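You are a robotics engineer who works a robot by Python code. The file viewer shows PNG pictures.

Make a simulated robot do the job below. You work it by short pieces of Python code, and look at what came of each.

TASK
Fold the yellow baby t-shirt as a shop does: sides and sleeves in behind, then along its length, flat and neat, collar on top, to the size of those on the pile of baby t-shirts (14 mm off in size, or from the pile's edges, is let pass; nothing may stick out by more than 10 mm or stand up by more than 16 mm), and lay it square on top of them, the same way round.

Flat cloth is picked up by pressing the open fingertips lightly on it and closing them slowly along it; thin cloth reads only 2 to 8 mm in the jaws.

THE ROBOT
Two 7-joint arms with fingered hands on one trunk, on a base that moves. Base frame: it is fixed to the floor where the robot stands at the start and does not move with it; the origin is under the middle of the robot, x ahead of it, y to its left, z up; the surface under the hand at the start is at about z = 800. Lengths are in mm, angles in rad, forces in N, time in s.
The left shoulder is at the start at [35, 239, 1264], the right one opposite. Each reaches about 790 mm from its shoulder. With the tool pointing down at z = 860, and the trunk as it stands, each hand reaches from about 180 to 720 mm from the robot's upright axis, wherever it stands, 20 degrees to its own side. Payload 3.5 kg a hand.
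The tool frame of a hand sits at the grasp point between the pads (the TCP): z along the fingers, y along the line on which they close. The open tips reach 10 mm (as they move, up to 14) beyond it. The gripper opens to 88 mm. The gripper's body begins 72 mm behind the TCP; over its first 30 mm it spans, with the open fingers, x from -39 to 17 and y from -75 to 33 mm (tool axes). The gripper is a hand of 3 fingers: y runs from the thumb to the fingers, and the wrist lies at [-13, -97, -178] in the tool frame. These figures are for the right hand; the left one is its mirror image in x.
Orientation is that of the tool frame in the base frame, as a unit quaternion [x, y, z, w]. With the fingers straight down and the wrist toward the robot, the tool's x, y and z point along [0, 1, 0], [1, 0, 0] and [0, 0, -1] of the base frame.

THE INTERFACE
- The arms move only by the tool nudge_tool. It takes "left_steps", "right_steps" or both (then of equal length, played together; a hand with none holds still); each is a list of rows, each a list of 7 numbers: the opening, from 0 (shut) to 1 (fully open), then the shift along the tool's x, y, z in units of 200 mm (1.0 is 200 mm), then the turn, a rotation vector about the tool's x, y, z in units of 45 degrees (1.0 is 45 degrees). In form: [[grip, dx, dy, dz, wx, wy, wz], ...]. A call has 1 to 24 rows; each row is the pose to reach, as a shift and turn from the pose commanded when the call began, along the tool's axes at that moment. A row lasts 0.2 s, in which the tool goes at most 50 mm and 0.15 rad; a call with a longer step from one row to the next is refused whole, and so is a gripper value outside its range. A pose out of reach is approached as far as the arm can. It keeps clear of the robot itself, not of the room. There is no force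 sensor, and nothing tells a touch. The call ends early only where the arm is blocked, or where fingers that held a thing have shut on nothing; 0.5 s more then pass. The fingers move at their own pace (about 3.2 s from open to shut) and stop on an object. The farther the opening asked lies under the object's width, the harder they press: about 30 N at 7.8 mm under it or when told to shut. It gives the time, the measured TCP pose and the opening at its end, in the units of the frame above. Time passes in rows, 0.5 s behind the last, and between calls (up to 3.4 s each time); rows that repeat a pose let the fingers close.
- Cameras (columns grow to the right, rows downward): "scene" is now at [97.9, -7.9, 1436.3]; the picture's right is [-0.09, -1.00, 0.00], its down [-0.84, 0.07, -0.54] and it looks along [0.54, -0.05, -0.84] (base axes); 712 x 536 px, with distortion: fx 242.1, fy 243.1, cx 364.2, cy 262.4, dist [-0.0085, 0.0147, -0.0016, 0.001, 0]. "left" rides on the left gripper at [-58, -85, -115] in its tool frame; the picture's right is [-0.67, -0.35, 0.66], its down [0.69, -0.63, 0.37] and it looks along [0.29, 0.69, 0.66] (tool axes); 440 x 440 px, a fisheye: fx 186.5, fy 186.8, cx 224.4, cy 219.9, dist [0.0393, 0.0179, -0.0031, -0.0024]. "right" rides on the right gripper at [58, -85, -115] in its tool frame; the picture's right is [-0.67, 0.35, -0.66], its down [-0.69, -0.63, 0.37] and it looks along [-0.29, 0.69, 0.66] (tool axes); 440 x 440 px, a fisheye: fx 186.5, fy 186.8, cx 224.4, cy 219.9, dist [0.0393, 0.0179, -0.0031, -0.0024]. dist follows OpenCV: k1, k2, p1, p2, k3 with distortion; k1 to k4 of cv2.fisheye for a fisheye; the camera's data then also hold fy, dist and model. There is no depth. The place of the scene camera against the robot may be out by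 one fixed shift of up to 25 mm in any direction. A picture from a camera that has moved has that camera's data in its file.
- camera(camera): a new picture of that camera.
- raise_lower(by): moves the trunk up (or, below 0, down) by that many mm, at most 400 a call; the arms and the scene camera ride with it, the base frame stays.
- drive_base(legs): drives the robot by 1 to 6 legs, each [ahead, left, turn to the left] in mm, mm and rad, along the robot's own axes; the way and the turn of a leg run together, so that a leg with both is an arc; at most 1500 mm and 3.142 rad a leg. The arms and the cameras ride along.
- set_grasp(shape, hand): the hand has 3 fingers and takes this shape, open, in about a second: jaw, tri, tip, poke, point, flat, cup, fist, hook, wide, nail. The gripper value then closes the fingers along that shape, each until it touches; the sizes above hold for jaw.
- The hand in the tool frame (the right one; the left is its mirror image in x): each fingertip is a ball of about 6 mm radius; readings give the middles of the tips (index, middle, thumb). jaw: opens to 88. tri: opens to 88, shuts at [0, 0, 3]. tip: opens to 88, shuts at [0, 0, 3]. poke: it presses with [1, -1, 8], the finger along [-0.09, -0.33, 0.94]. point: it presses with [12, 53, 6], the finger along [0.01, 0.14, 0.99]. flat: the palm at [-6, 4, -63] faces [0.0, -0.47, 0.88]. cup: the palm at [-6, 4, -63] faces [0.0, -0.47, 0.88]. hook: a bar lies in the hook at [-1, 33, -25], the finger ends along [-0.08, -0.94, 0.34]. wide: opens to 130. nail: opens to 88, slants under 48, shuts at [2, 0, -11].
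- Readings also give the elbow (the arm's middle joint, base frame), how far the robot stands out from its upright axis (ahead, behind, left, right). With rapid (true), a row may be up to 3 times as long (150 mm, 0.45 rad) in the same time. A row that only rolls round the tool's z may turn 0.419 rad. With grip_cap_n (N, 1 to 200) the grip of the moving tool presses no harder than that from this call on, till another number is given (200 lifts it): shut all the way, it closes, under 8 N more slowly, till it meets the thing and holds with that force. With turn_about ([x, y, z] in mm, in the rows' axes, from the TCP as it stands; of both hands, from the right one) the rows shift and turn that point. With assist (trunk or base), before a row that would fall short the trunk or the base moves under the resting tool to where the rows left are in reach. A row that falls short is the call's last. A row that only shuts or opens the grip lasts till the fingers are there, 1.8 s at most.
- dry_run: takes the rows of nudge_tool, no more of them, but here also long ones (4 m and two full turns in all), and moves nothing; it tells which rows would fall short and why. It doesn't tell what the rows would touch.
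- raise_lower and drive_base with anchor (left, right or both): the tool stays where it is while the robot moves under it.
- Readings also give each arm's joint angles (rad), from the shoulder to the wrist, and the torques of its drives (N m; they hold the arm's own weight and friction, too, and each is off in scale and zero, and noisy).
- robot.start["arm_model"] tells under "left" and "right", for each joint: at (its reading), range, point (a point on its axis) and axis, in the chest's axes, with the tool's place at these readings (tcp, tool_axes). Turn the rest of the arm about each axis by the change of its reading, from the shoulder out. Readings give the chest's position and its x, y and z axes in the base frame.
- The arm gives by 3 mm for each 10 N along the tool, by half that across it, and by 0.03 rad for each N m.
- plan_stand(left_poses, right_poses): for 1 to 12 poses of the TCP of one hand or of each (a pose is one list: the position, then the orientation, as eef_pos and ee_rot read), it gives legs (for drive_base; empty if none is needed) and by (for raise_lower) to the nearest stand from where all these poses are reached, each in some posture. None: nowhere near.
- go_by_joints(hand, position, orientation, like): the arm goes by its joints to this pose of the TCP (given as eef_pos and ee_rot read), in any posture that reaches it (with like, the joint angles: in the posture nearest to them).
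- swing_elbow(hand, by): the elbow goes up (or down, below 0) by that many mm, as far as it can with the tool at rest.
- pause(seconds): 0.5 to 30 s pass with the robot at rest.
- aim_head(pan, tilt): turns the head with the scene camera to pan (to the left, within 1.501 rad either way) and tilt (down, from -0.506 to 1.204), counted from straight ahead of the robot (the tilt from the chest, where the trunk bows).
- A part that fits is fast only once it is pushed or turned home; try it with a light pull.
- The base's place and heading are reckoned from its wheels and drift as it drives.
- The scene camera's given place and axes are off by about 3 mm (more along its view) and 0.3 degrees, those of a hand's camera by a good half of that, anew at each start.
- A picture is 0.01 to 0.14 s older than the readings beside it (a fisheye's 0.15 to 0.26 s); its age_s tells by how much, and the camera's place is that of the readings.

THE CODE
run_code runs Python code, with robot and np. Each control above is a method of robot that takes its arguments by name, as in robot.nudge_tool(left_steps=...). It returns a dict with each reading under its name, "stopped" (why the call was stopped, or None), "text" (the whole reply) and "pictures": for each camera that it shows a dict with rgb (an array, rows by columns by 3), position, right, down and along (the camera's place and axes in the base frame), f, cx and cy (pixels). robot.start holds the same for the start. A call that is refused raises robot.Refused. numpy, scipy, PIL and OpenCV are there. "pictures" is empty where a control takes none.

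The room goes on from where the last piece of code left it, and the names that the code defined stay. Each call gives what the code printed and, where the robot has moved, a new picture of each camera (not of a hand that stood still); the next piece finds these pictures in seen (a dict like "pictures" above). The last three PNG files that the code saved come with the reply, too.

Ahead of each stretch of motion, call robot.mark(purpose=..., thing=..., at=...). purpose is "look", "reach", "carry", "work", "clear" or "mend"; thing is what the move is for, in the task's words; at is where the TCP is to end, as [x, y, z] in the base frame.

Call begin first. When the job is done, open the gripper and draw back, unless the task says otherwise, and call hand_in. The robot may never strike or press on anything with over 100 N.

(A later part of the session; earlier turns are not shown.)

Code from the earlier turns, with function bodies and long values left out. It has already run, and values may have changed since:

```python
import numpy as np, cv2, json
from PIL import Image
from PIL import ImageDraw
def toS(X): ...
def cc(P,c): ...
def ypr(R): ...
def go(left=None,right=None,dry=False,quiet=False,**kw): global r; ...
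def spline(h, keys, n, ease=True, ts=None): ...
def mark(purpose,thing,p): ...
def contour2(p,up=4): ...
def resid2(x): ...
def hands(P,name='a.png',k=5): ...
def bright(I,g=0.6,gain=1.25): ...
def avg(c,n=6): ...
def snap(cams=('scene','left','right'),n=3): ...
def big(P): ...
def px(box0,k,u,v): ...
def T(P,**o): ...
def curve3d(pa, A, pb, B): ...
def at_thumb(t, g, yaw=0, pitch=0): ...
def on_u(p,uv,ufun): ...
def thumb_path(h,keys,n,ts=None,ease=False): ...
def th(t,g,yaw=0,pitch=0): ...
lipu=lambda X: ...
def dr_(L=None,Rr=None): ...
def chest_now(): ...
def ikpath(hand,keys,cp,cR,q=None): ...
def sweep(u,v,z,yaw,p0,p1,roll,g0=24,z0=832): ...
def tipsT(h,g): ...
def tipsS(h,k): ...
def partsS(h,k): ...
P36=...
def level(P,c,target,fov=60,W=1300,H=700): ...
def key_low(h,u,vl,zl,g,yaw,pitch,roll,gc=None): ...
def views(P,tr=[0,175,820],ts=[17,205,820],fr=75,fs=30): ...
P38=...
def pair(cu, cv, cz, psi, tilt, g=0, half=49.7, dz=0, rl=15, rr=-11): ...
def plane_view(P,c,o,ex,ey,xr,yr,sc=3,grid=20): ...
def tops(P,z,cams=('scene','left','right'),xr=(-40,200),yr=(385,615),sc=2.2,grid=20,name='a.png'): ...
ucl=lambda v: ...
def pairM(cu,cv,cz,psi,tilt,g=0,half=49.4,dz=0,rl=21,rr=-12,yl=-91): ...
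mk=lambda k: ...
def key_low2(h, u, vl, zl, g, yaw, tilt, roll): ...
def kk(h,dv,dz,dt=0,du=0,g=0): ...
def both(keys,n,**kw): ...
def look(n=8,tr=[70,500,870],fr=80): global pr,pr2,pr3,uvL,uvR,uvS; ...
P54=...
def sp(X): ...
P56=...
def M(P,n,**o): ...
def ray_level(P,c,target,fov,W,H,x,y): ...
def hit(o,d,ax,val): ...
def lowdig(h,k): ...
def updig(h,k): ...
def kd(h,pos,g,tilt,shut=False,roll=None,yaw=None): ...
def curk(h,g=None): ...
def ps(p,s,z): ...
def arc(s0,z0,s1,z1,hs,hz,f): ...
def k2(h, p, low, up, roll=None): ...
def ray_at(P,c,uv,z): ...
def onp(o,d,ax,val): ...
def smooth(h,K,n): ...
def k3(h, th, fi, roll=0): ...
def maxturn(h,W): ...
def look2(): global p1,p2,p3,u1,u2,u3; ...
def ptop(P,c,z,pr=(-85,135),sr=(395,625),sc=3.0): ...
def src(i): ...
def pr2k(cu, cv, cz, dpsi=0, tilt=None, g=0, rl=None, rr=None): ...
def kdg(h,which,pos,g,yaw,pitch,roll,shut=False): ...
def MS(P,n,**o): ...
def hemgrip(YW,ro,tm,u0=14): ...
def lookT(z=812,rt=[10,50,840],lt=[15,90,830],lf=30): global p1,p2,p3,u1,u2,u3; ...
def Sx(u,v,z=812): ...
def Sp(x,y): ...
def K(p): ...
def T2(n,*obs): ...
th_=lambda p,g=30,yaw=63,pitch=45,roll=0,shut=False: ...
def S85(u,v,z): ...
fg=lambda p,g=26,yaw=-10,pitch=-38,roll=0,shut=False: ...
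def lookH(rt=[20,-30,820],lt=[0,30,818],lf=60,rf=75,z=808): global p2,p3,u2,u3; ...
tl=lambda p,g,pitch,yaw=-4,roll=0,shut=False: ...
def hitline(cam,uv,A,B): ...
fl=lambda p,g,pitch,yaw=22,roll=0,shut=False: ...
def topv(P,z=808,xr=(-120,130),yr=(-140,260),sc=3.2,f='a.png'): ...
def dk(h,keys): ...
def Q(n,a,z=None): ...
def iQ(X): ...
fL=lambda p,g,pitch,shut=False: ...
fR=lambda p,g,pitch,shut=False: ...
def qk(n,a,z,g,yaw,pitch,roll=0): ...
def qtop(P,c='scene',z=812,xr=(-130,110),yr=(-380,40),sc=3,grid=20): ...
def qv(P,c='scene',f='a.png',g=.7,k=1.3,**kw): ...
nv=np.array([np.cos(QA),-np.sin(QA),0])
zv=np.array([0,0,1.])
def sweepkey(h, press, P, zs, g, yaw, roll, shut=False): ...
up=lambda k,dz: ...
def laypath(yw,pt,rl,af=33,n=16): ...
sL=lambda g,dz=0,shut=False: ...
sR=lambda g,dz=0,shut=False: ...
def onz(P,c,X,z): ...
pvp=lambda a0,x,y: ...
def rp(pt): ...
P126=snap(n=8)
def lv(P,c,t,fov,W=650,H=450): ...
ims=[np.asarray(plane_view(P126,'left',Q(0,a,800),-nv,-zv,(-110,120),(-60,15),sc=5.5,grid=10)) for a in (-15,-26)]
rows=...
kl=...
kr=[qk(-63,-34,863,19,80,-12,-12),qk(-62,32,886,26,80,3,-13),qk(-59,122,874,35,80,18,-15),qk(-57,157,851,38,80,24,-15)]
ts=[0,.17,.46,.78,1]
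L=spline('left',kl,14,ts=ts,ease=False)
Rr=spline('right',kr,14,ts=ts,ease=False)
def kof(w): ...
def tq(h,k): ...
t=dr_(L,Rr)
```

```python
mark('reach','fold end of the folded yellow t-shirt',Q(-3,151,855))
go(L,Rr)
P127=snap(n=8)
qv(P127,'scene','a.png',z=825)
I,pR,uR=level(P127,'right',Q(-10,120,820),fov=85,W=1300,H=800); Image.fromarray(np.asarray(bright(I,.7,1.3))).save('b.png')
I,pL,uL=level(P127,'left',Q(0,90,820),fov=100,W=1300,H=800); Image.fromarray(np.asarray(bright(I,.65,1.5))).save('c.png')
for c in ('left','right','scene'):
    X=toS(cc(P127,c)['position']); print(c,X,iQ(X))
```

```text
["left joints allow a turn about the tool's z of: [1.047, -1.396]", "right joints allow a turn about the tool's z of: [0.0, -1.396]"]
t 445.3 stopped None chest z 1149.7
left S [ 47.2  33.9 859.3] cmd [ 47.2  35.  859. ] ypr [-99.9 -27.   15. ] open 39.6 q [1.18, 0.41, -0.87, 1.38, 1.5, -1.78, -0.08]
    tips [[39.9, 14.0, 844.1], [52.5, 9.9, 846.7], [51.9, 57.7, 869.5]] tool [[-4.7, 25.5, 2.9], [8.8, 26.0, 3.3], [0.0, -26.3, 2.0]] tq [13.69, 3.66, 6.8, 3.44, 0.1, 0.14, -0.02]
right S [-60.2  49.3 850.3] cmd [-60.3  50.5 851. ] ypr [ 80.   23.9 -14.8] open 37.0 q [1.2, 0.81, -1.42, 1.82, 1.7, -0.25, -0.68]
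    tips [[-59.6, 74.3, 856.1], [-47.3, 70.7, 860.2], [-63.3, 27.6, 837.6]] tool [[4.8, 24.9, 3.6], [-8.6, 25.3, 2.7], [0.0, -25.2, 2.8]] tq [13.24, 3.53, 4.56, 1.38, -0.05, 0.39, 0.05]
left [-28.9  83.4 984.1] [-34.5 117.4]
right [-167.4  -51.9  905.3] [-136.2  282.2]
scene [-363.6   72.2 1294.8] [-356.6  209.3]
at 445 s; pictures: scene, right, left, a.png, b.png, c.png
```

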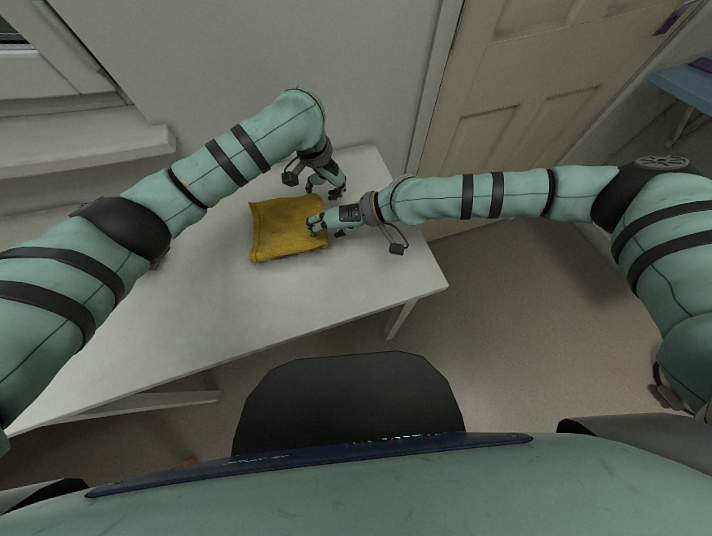

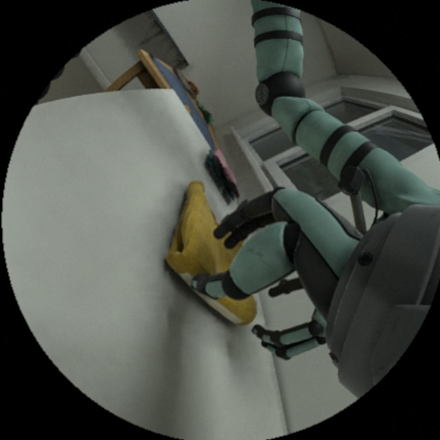

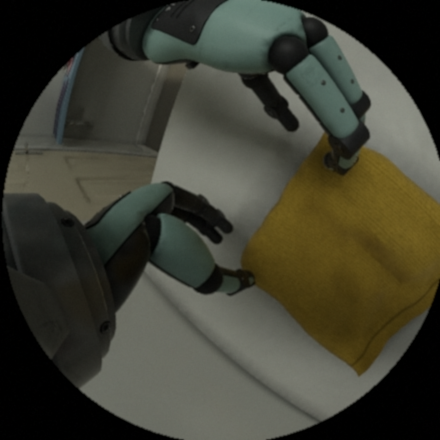

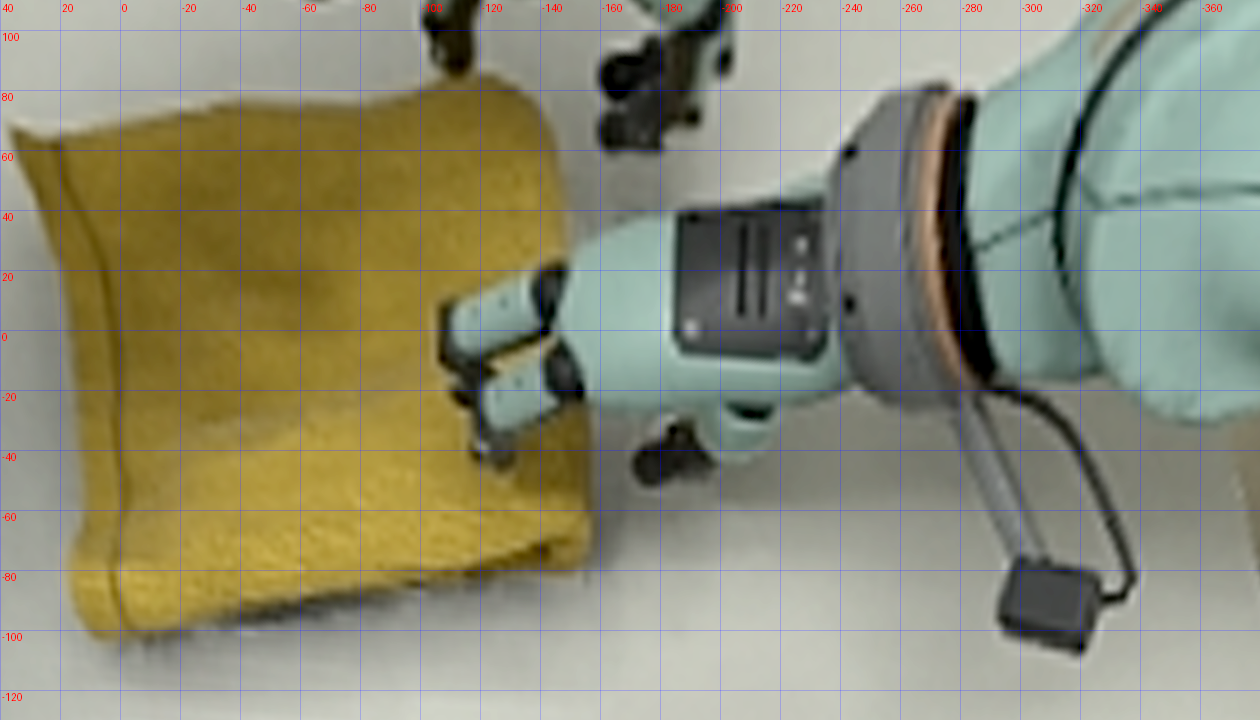

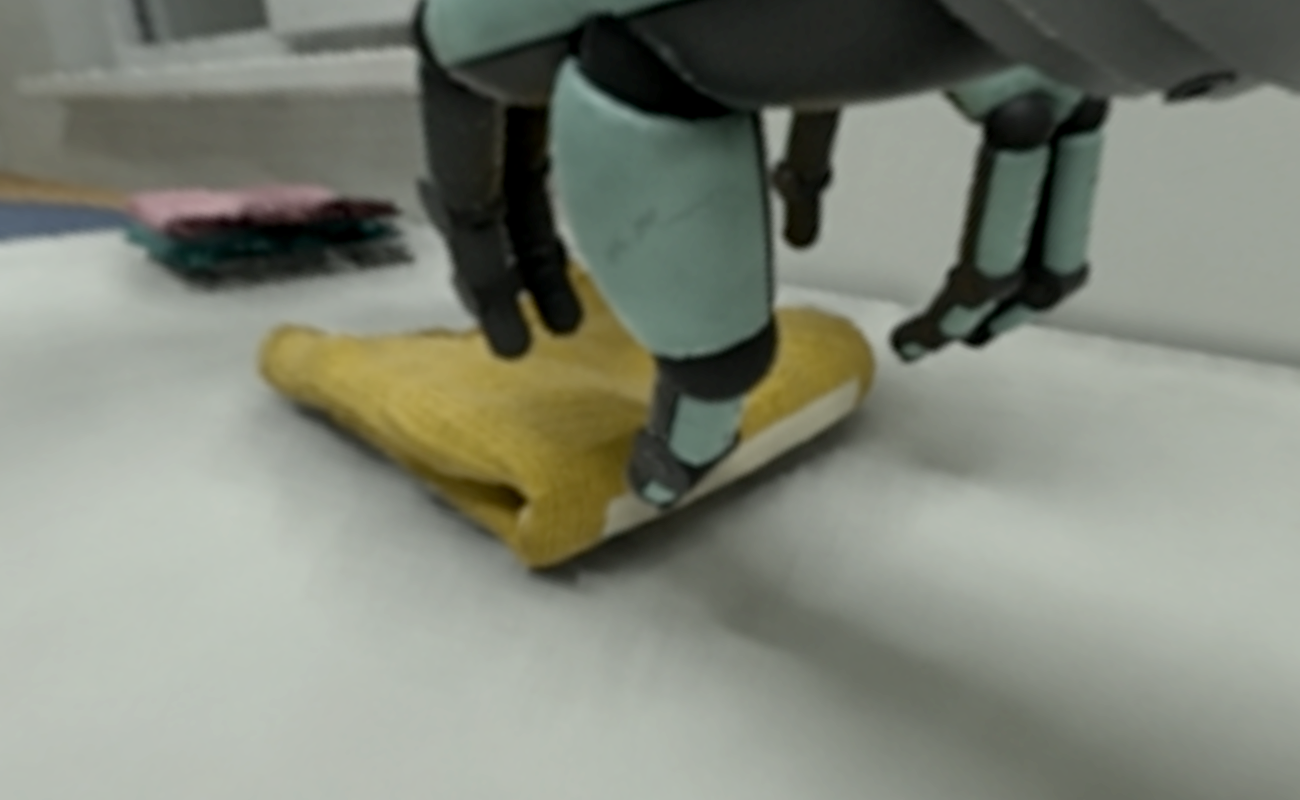

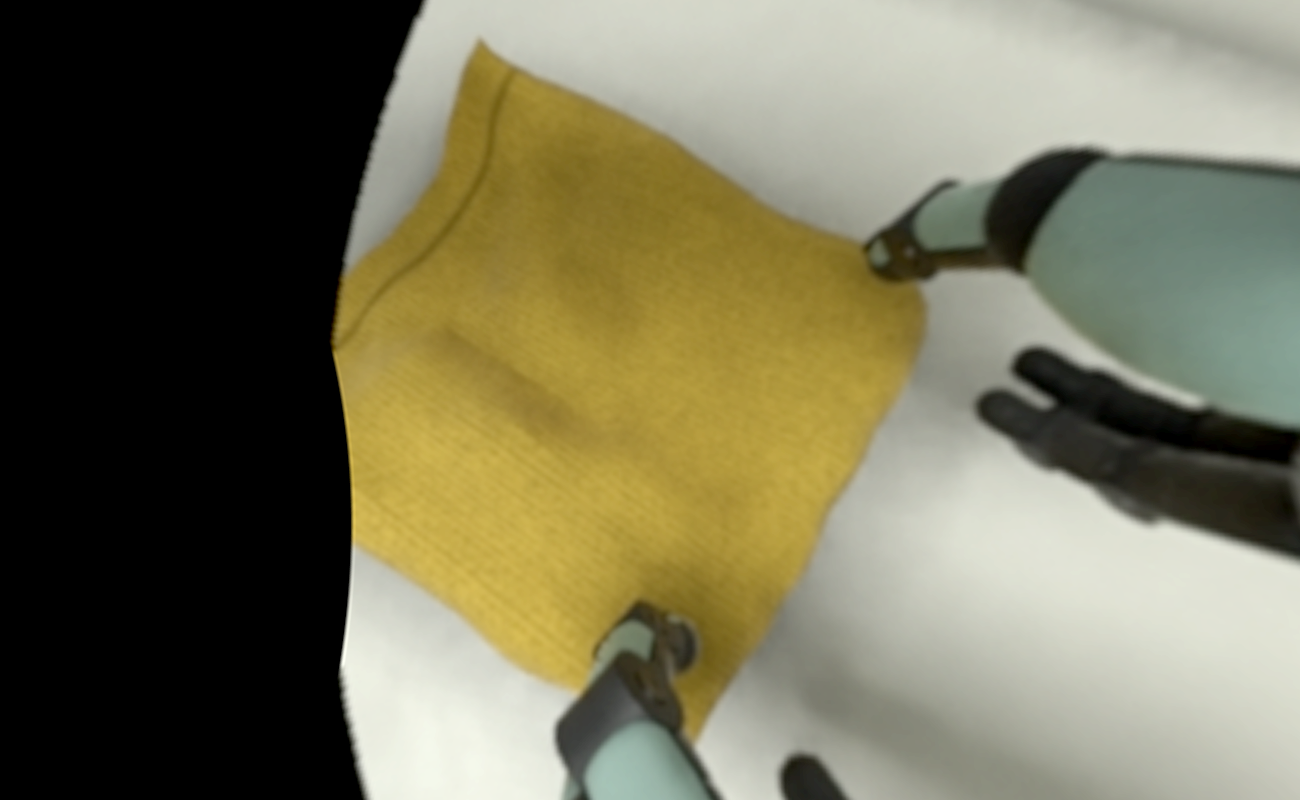

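```python
a1=np.asarray(plane_view(P127,'right',Q(0,150,800),(Q(1,-0.09,0)-Q(0,0,0)),-zv,(-100,110),(-60,15),sc=6,grid=10))
Image.fromarray(a1).save('a.png')
qv(P127,'left','b.png',z=822,xr=(-120,100),yr=(-190,60),sc=4)
Image.fromarray(np.hstack([ptop(P56,'left',875,pr=(-70,135),sr=(400,630)),ptop(P56,'scene',875,pr=(-70,135),sr=(400,630))])).save('c.png')
```

```text
at 445 s; pictures: a.png, b.png, c.png
```

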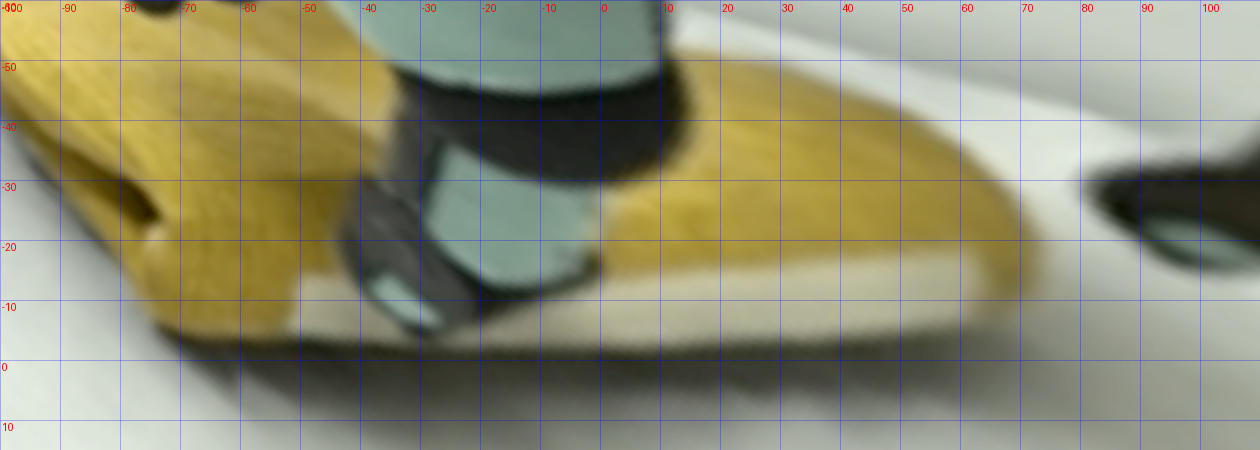

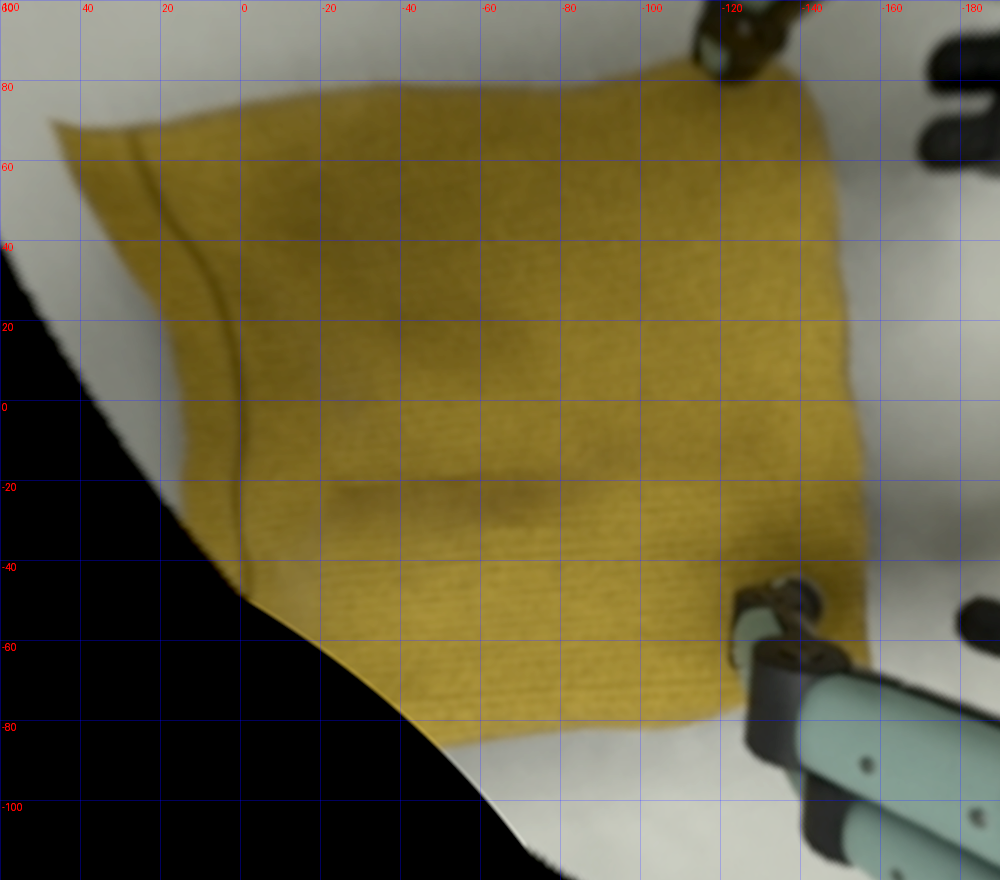

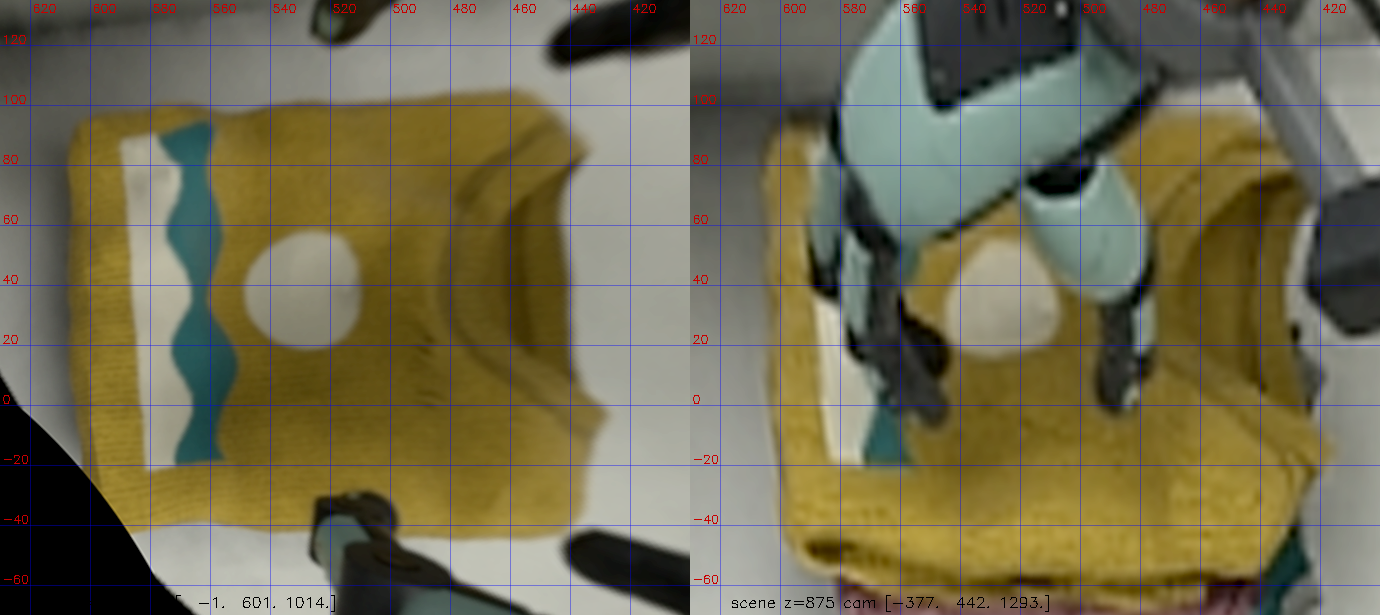

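```python
BA=np.radians(4.5)
def B(n,d,z):
    # bundle frame: n across, d = distance outward from the fold's extreme (a=150.7 at n=0)
    return Q(n*np.cos(BA)+d*np.sin(BA),150.7-n*np.sin(BA)+d*np.cos(BA),z)
def iB(X):
    e=(np.array(X[:2])-B(0,0,0)[:2]); return np.array([e@(B(1,0,0)-B(0,0,0))[:2],e@(B(0,1,0)-B(0,0,0))[:2],X[2]]).round(1)
def klB(h,n,d,z,g,yaw,pitch,roll,shut=False):
    k=[0,0,0,g,yaw,pitch,roll]; t=tipsS(h,k); low=t[:2] if pitch<0 else t[2:]
    ax=(B(0,1,0)-B(0,0,0)); dl=low.mean(0)@ax
    k[:3]=B(n,d-dl,z-low[:,2].min())
    if shut: k[3]=0
    return tuple(k)
seq=[(21,832,42,-30),(19,819,43,-32),(16.5,810,43,-33),(14.5,806.7,42,-33),(10.5,806.2,38,-33),(6,806.2,33.5,-33),(1.5,806.2,29,-33.5),(-3,806.2,24.5,-34.5),(-7.5,806.2,20,-36),(-11.5,806.4,16,-38),(-15,806.7,12.5,-40)]
KL=[klB('left',50,d,z,g,-99.5,p,15) for d,z,g,p in seq]
KL+=[klB('left',50,d,z,g,-99.5,p,15,True) for d,z,g,p in [(-17.5,807,9,-41),(-19,807.5,7,-42),(-19,807.5,7,-42),(-19,807.5,7,-42)]]
for k in KL: print(iB(k[:3]),[iB(t).tolist() for t in tipsS('left',k)])
L=[mk(k) for k in KL]
print(maxturn('left',L)); t=dr_(L,[mk(curk('right'))]*len(L)); print(t)
if t.startswith('every row'):
    mark('reach','far corner of the fold end of the yellow t-shirt',KL[-1][:3])
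    go(L,None,grip_cap_n=14)
    P128=snap(n=6)
    I,pR,uR=level(P128,'right',Q(-10,130,820),fov=75,W=1300,H=800); Image.fromarray(np.asarray(bright(I,.7,1.3))).save('b.png')
    I,pL,uL=level(P128,'left',Q(20,120,820),fov=90,W=1300,H=800); Image.fromarray(np.asarray(bright(I,.65,1.5))).save('c.png')
    qv(P128,'scene','a.png',z=825)
```

```text
[ 50.   -0.5 850. ] [[46.3, 19.9, 832.0], [59.6, 22.1, 835.8], [50.6, -26.0, 861.9]]
[ 50.   -2.4 838. ] [[46.3, 17.8, 819.0], [59.6, 20.2, 822.7], [50.6, -27.8, 851.0]]
[ 50.   -4.6 829.3] [[46.3, 15.3, 810.0], [59.6, 17.7, 813.7], [50.6, -29.8, 842.8]]
[ 50.   -6.2 825.7] [[46.3, 13.3, 806.7], [59.6, 15.7, 810.4], [50.6, -31.0, 839.0]]
[ 50.   -8.5 824.1] [[46.3, 9.3, 806.2], [59.6, 11.7, 809.9], [50.6, -31.6, 836.3]]
[ 50.  -11.1 822.9] [[46.3, 4.8, 806.2], [59.6, 7.2, 809.9], [50.6, -32.3, 833.8]]
[ 50.  -13.6 821.8] [[46.3, 0.3, 806.2], [59.6, 2.7, 809.9], [50.6, -32.9, 831.7]]
[ 50.  -16.  820.8] [[46.3, -4.2, 806.2], [59.6, -1.8, 809.8], [50.6, -33.2, 829.7]]
[ 50.  -18.3 819.8] [[46.3, -8.8, 806.2], [59.6, -6.2, 809.8], [50.6, -33.5, 827.8]]
[ 50.  -20.4 819.1] [[46.3, -12.9, 806.4], [59.6, -10.1, 809.9], [50.6, -33.7, 826.4]]
[ 50.  -22.1 818.5] [[46.3, -16.4, 806.7], [59.6, -13.6, 810.1], [50.6, -33.8, 825.1]]
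[ 50.  -23.1 817.7] [[46.3, -22.3, 810.0], [59.6, -19.5, 813.3], [50.6, -30.0, 820.5]]
[ 50.  -23.7 817.6] [[46.3, -23.1, 809.8], [59.6, -20.1, 813.1], [50.6, -30.5, 820.5]]
[ 50.  -23.7 817.6] [[46.3, -23.1, 809.8], [59.6, -20.1, 813.1], [50.6, -30.5, 820.5]]
[ 50.  -23.7 817.6] [[46.3, -23.1, 809.8], [59.6, -20.1, 813.1], [50.6, -30.5, 820.5]]
0.05308195299489845
every row is in reach
["left joints allow a turn about the tool's z of: [0.698, -0.698]"]
t 448.8 stopped None chest z 1149.7
left S [ 50.1  57.2 817.8] cmd [ 49.8  57.9 817.6] ypr [-99.5 -42.   15.1] open 11.9 q [1.21, 0.33, -1.0, 1.23, 1.44, -1.89, -0.04]
    tips [[45.6, 51.9, 808.9], [57.7, 47.7, 810.7], [50.7, 64.0, 821.5]] tool [[-4.1, 10.4, 1.6], [8.8, 10.8, 2.2], [-1.0, -7.6, 1.6]] tq [12.99, 3.44, 5.81, 2.91, 0.02, -0.02, -0.04]
right S [-60.3  49.6 850.6] cmd [-60.3  50.5 851. ] ypr [ 80.   23.9 -14.8] open 37.0 q [1.2, 0.81, -1.42, 1.82, 1.69, -0.25, -0.67]
    tips [[-59.7, 74.5, 856.4], [-47.4, 71.0, 860.5], [-63.4, 27.8, 837.9]] tool [[4.8, 24.9, 3.6], [-8.6, 25.3, 2.7], [0.0, -25.2, 2.8]] tq [12.85, 3.84, 4.8, 1.36, -0.01, 0.34, 0.0]
at 449 s; pictures: scene, left, b.png, c.png, a.png
```

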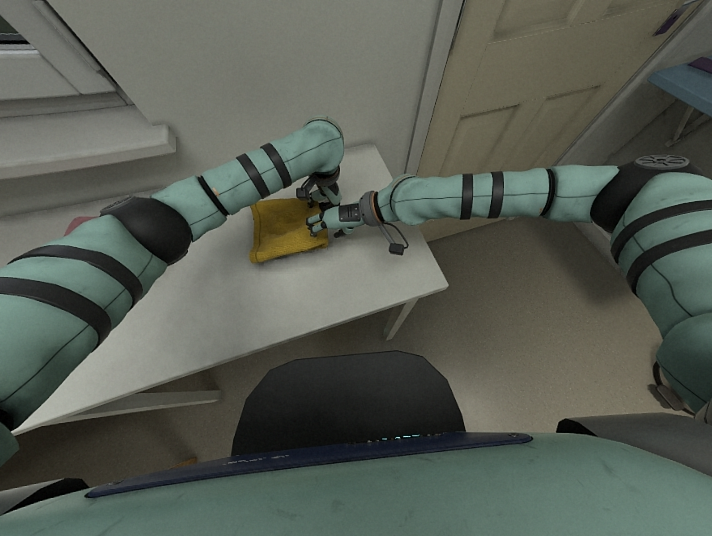

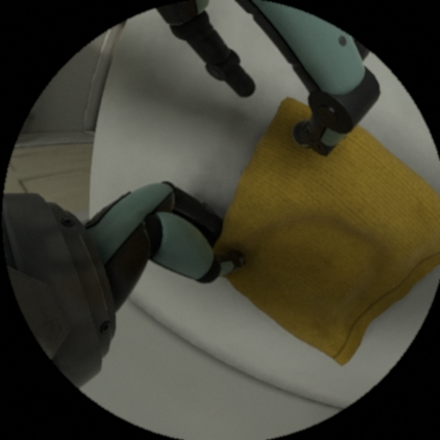

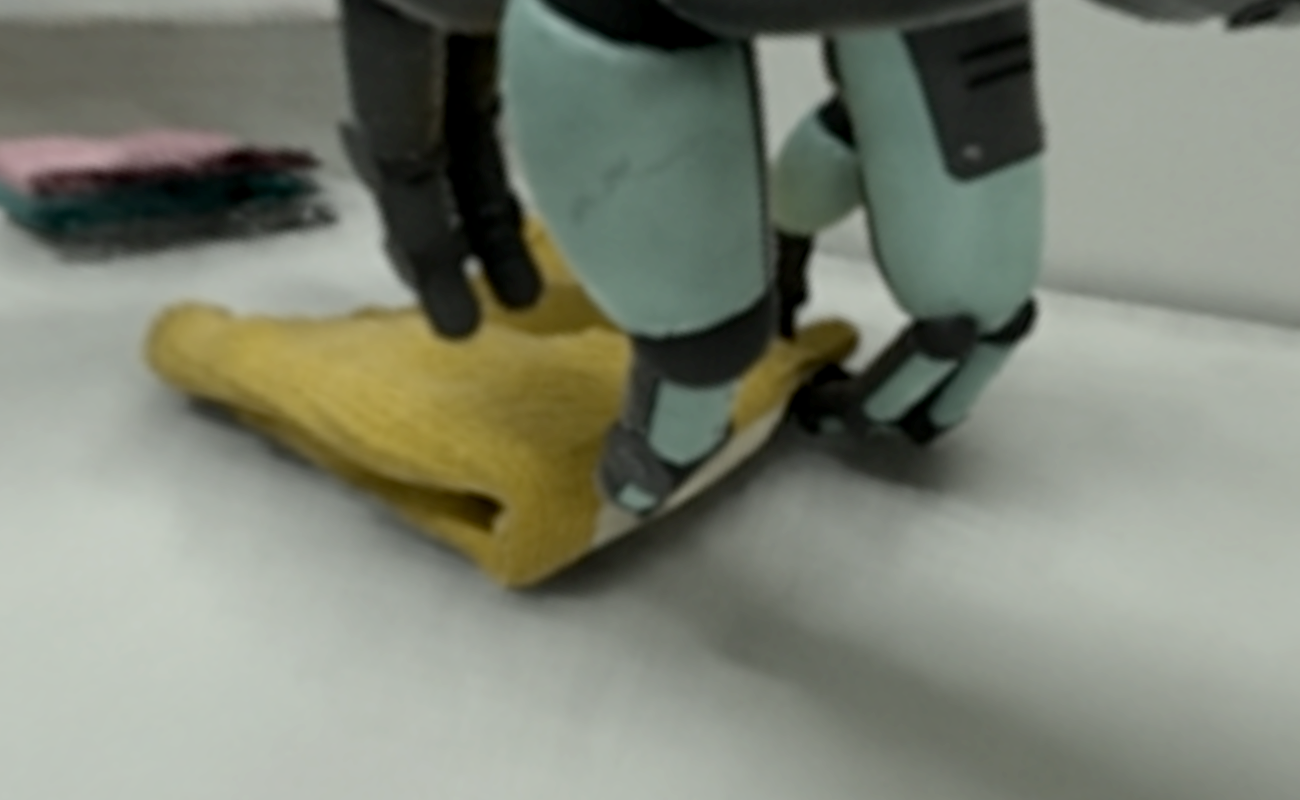

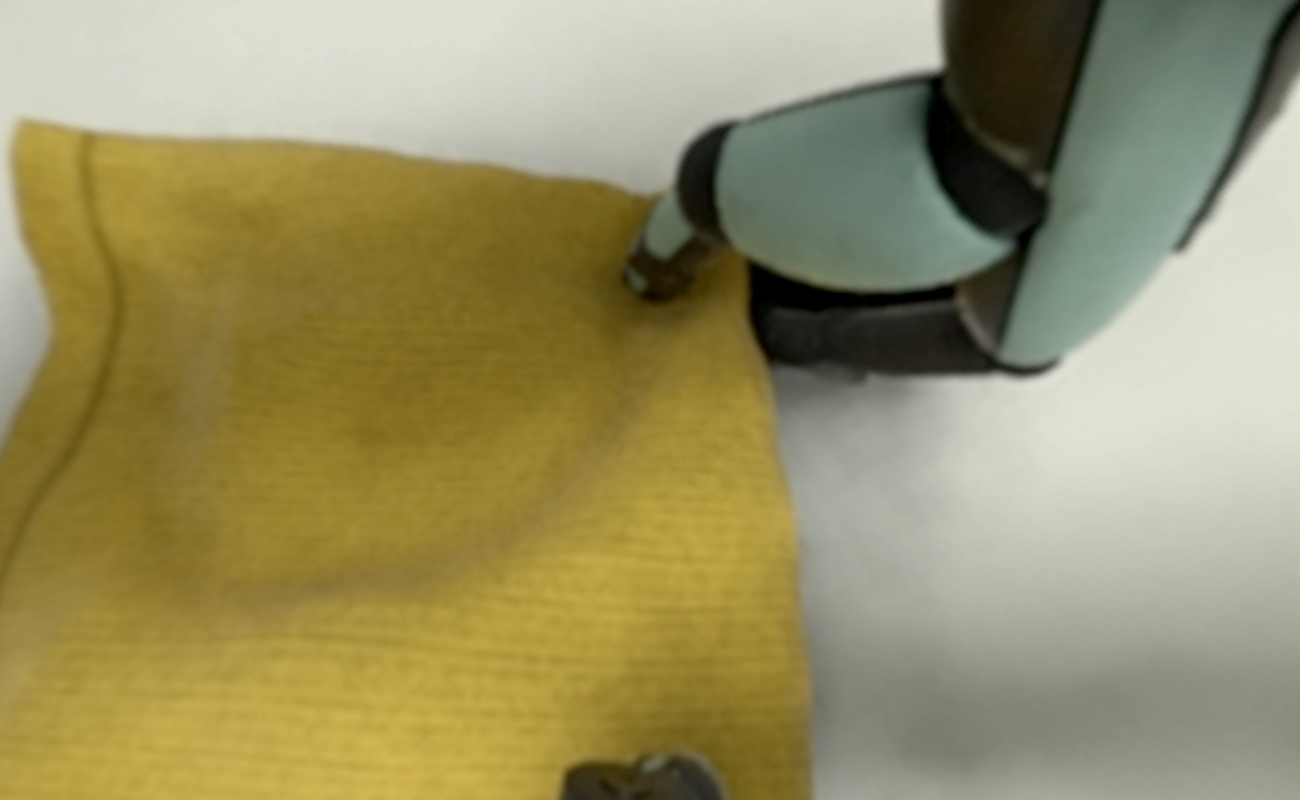

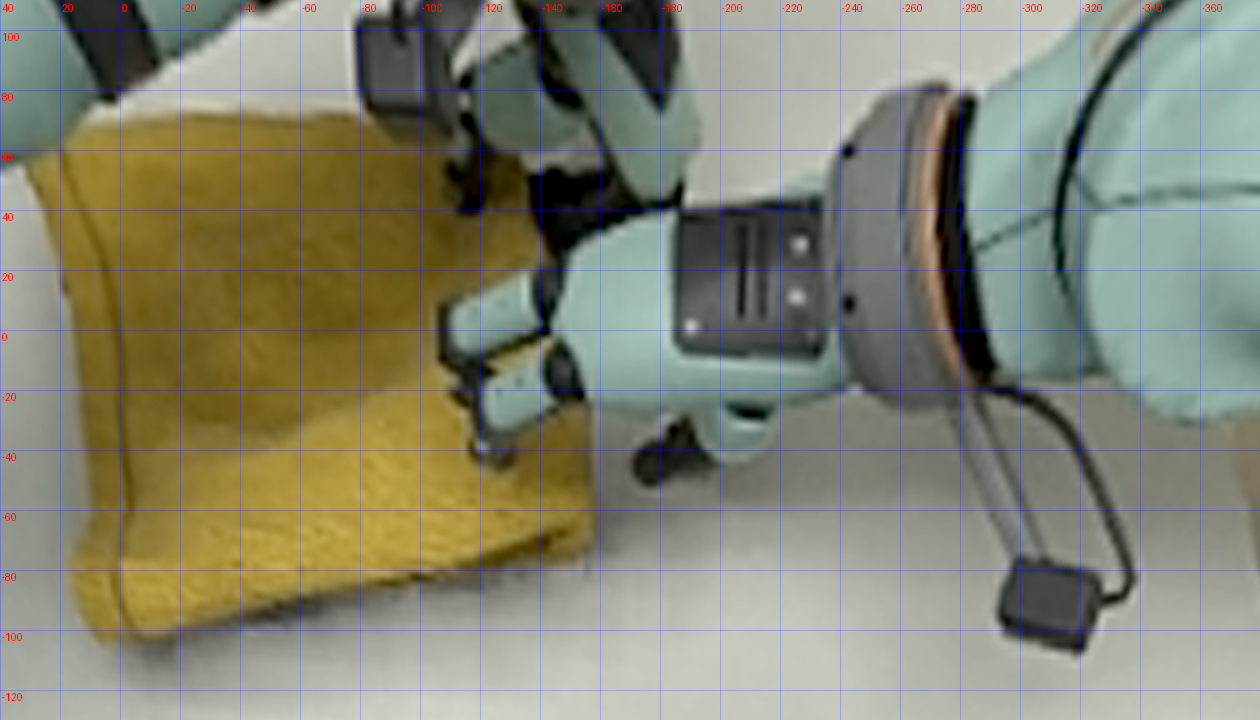

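```python
kL1=tuple(B(49,-26,846))+(0,-99.5,-40,15)
L=spline('left',[kL1],4)
t=dr_(L,[mk(curk('right'))]*len(L)); print(t)
if t.startswith('every row'):
    mark('work','lift the fold end of the yellow t-shirt',kL1[:3])
    go(L,None)
    P129=snap(n=6)
    I,pR,uR=level(P129,'right',Q(-10,130,820),fov=75,W=1300,H=800); I=Image.fromarray(np.asarray(bright(I,.7,1.3))); d=ImageDraw.Draw(I)
    for n in (-75,-50,-25,0):
        d.line([pR(B(n,0,800)),pR(B(n,0,830))],fill='blue')
        for z in (800,810,820,830): x,y=pR(B(n,0,z)); d.line([(x-5,y),(x+5,y)],fill='red')
    I.save('b.png')
    qv(P129,'left','c.png',z=828,xr=(-120,100),yr=(-190,60),sc=4)
    qv(P129,'scene','a.png',z=825)
```

```text
every row is in reach
["left joints allow a turn about the tool's z of: [0.873, -1.222]"]
t 450.1 stopped None chest z 1149.7
left S [ 49.5  59.8 845.7] cmd [ 49.2  60.3 846. ] ypr [-99.6 -40.2  15.1] open 9.9 q [1.23, 0.38, -0.97, 1.31, 1.51, -1.95, 0.0]
    tips [[44.5, 55.3, 836.2], [57.0, 50.0, 838.9], [49.5, 66.2, 849.6]] tool [[-5.0, 10.1, 2.7], [8.8, 10.8, 2.2], [-1.3, -7.3, 0.8]] tq [14.26, 3.05, 6.52, 2.83, 0.07, -0.09, -0.06]
right S [-60.2  49.6 850.5] cmd [-60.3  50.5 851. ] ypr [ 80.   23.9 -14.8] open 37.0 q [1.2, 0.81, -1.42, 1.82, 1.69, -0.25, -0.67]
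    tips [[-59.6, 74.6, 856.3], [-47.3, 71.0, 860.4], [-63.2, 27.9, 837.8]] tool [[4.8, 24.9, 3.6], [-8.6, 25.3, 2.7], [0.0, -25.2, 2.8]] tq [13.02, 3.63, 4.52, 1.34, -0.05, 0.38, 0.07]
at 450 s; pictures: scene, left, b.png, c.png, a.png
```

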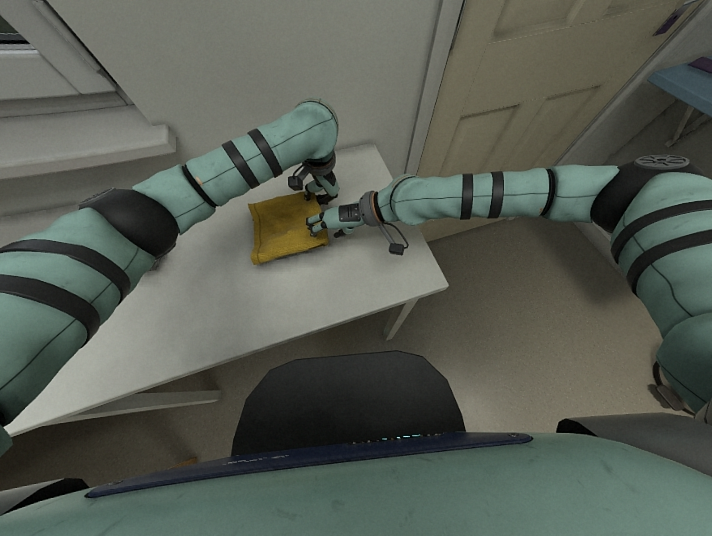

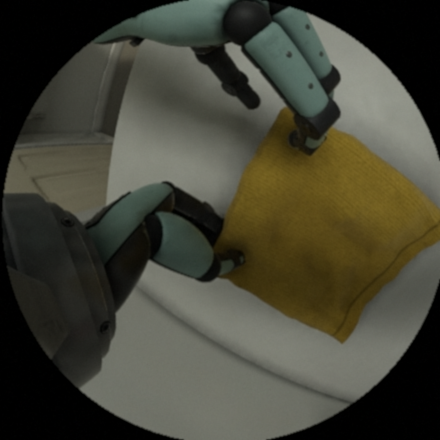

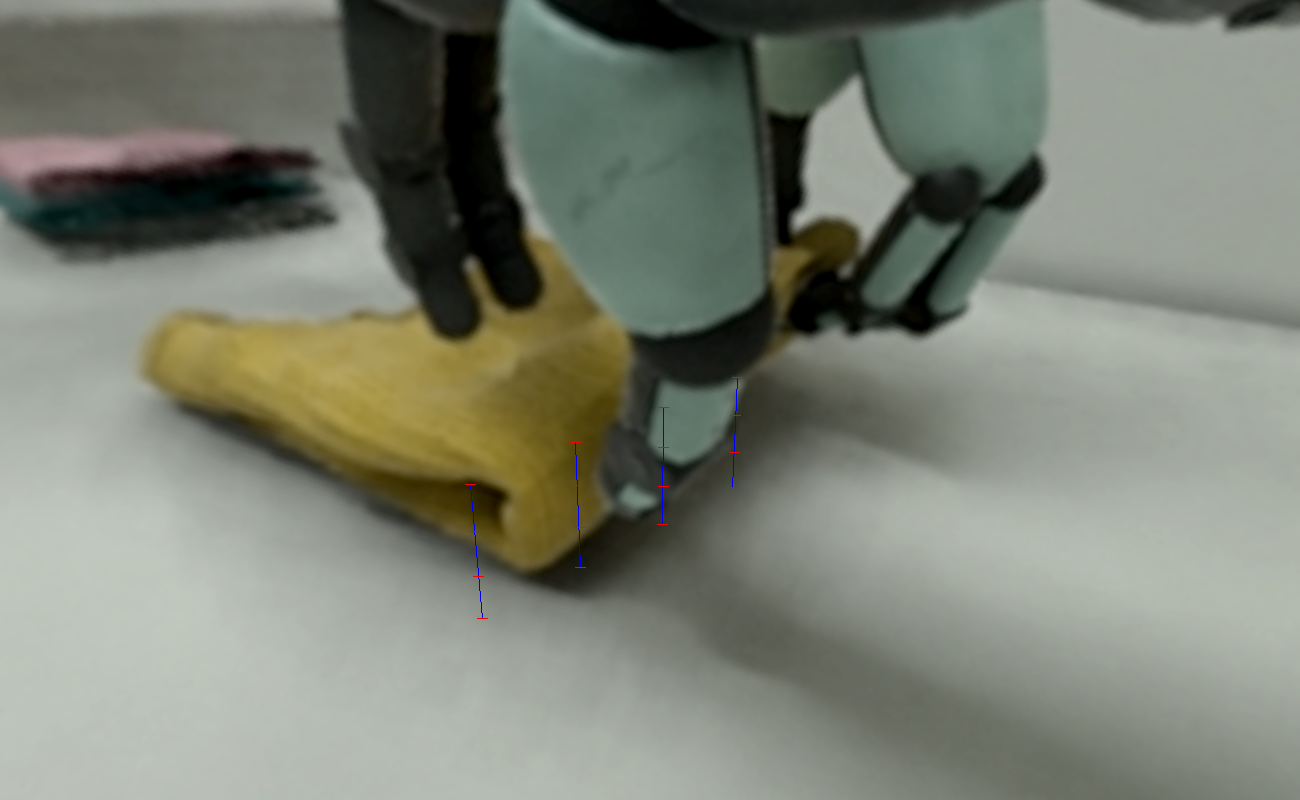

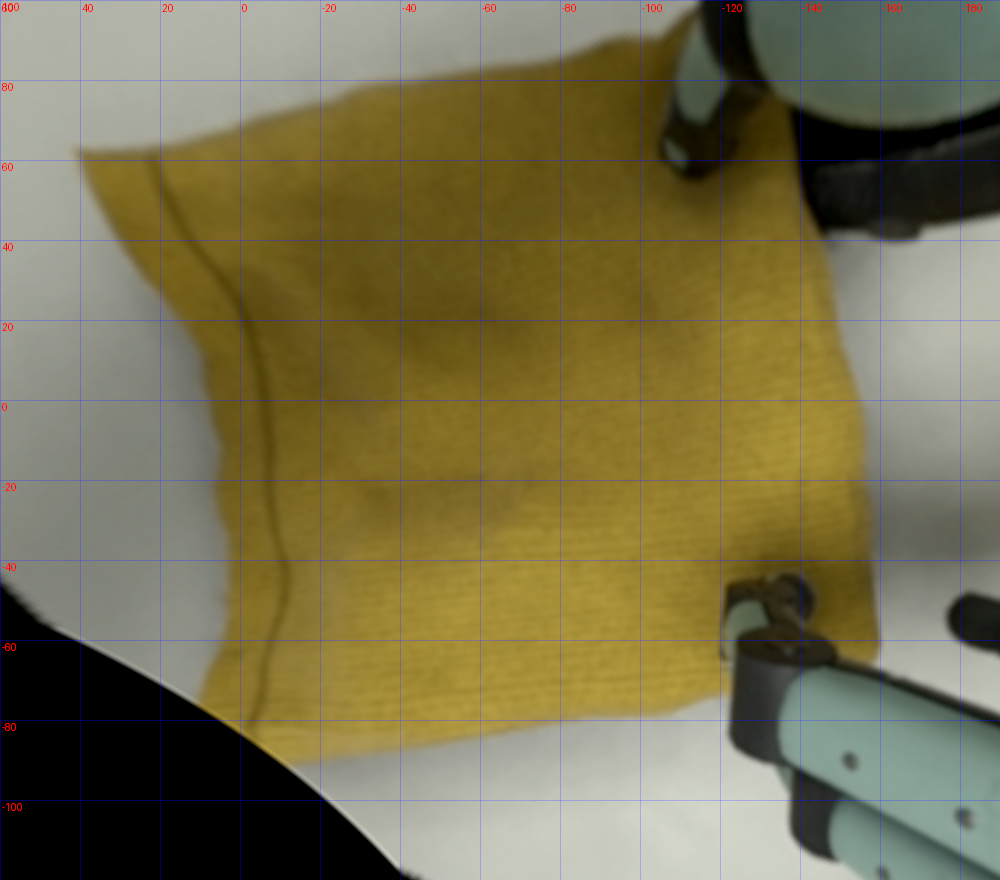

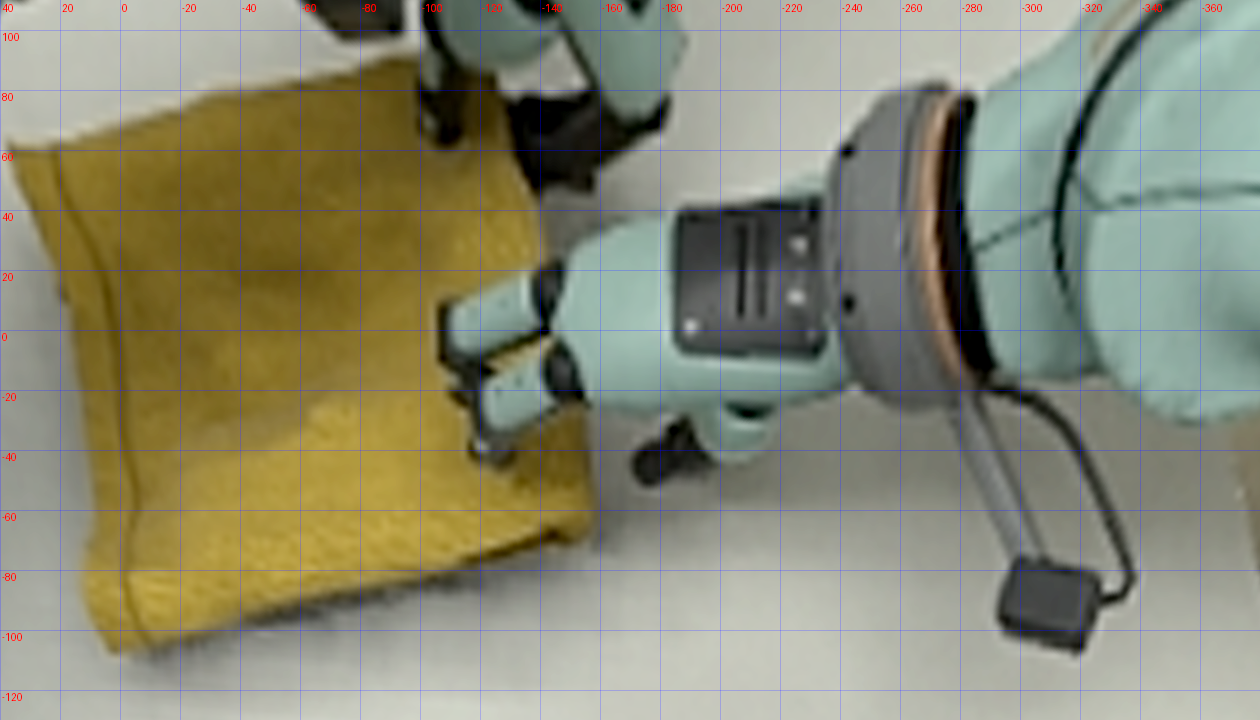

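```python
seq=[(-53,24.5,826,43,28),(-49,21.5,816,48,32),(-46.5,18.5,809.5,51,36),(-45.5,13.5,807.5,47,39),(-45.5,8.5,807.3,42,41),(-45.5,4,807.5,37,42),(-45.5,0,808,32,42),(-45.5,-3.5,809.5,27,42),(-45.5,-6.5,812,22,42),(-45.5,-9,814.5,17,42),(-45.5,-11,817.5,12.5,42)]
KR=[klB('right',n,d,z,g,80.5,p,-15) for n,d,z,g,p in seq]
KR+=[klB('right',-45.5,d,z,g,80.5,p,-15,True) for d,z,g,p in [(-12,820,9,42),(-12.5,822,7,42),(-12.5,823,7,42),(-12.5,823,7,42),(-12.5,823,7,42)]]
for k in KR: print(iB(k[:3]),[iB(t).tolist() for t in tipsS('right',k)])
Rr=[mk(k) for k in KR]
print(maxturn('right',Rr)); t=dr_([mk(curk('left'))]*len(Rr),Rr); print(t)
if t.startswith('every row'):
    mark('reach','near corner of the fold end of the yellow t-shirt',KR[-1][:3])
    go(None,Rr,grip_cap_n=14)
    P130=snap(n=6)
    I,pR,uR=level(P130,'right',Q(-10,130,825),fov=80,W=1300,H=800); Image.fromarray(np.asarray(bright(I,.7,1.3))).save('b.png')
    qv(P130,'left','c.png',z=832,xr=(-120,100),yr=(-190,60),sc=4)
    qv(P130,'scene','a.png',z=825)
```

```text
[-53.    0.5 841.5] [[-56.7, -26.1, 849.6], [-43.4, -24.0, 853.4], [-52.4, 24.5, 826.0]]
[-49.   -3.5 834.5] [[-52.7, -31.5, 845.7], [-39.4, -29.2, 849.4], [-48.4, 21.5, 816.0]]
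[-46.5  -6.4 830.6] [[-50.2, -34.8, 844.6], [-36.9, -32.2, 848.1], [-45.9, 18.5, 809.5]]
[-45.5  -8.7 828.6] [[-49.2, -34.7, 842.8], [-35.9, -32.0, 846.2], [-44.9, 13.5, 807.5]]
[-45.5 -11.  827.5] [[-49.2, -34.7, 841.0], [-35.9, -31.8, 844.3], [-44.9, 8.5, 807.3]]
[-45.5 -13.3 826.4] [[-49.2, -34.9, 838.6], [-35.9, -32.0, 841.8], [-44.9, 4.0, 807.5]]
[-45.5 -15.5 825.2] [[-49.2, -35.2, 835.7], [-35.9, -32.2, 839.0], [-44.9, -0.0, 808.0]]
[-45.5 -17.1 825. ] [[-49.2, -35.0, 833.9], [-35.9, -32.0, 837.1], [-44.9, -3.5, 809.5]]
[-45.5 -18.3 825.8] [[-49.2, -34.3, 833.0], [-35.9, -31.3, 836.3], [-44.9, -6.5, 812.0]]
[-45.5 -18.9 826.7] [[-49.2, -33.0, 832.2], [-35.9, -30.1, 835.5], [-44.9, -9.0, 814.5]]
[-45.5 -19.2 828.2] [[-49.2, -31.7, 832.2], [-35.9, -28.8, 835.4], [-44.9, -11.0, 817.5]]
[-45.5 -18.9 829.5] [[-49.2, -26.7, 829.3], [-35.9, -23.8, 832.6], [-44.9, -15.3, 823.0]]
[-45.5 -18.7 830.8] [[-49.2, -26.5, 830.7], [-35.9, -23.6, 833.9], [-44.9, -15.1, 824.3]]
[-45.5 -18.7 831.8] [[-49.2, -26.5, 831.7], [-35.9, -23.6, 834.9], [-44.9, -15.1, 825.3]]
[-45.5 -18.7 831.8] [[-49.2, -26.5, 831.7], [-35.9, -23.6, 834.9], [-44.9, -15.1, 825.3]]
[-45.5 -18.7 831.8] [[-49.2, -26.5, 831.7], [-35.9, -23.6, 834.9], [-44.9, -15.1, 825.3]]
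0.07035625159423388
every row is in reach
["right joints allow a turn about the tool's z of: [2.967, -1.745]"]
t 454.6 stopped None chest z 1149.7
left S [ 49.6  59.4 846.1] cmd [ 49.2  60.3 846. ] ypr [-99.6 -40.2  15.1] open 9.2 q [1.23, 0.38, -0.97, 1.31, 1.52, -1.95, 0.0]
    tips [[46.0, 55.0, 836.8], [57.8, 50.8, 841.0], [49.6, 65.8, 850.0]] tool [[-3.7, 9.8, 3.1], [9.4, 8.7, 1.8], [-1.3, -7.3, 0.8]] tq [13.8, 3.27, 6.49, 3.18, -0.01, -0.03, -0.07]
right S [-45.9  68.4 831.6] cmd [-45.2  68.7 831.8] ypr [ 80.8  41.9 -15.1] open 8.2 q [0.72, 0.56, -0.9, 1.58, 2.26, -0.59, -1.42]
    tips [[-48.5, 79.2, 835.1], [-33.6, 74.4, 838.2], [-47.2, 64.9, 826.7]] tool [[5.2, 10.0, 3.0], [-10.7, 10.3, 3.3], [1.0, -6.0, 1.0]] tq [11.19, 2.76, 3.63, 3.09, 0.23, 0.12, 0.0]
at 455 s; pictures: scene, right, b.png, c.png, a.png
```

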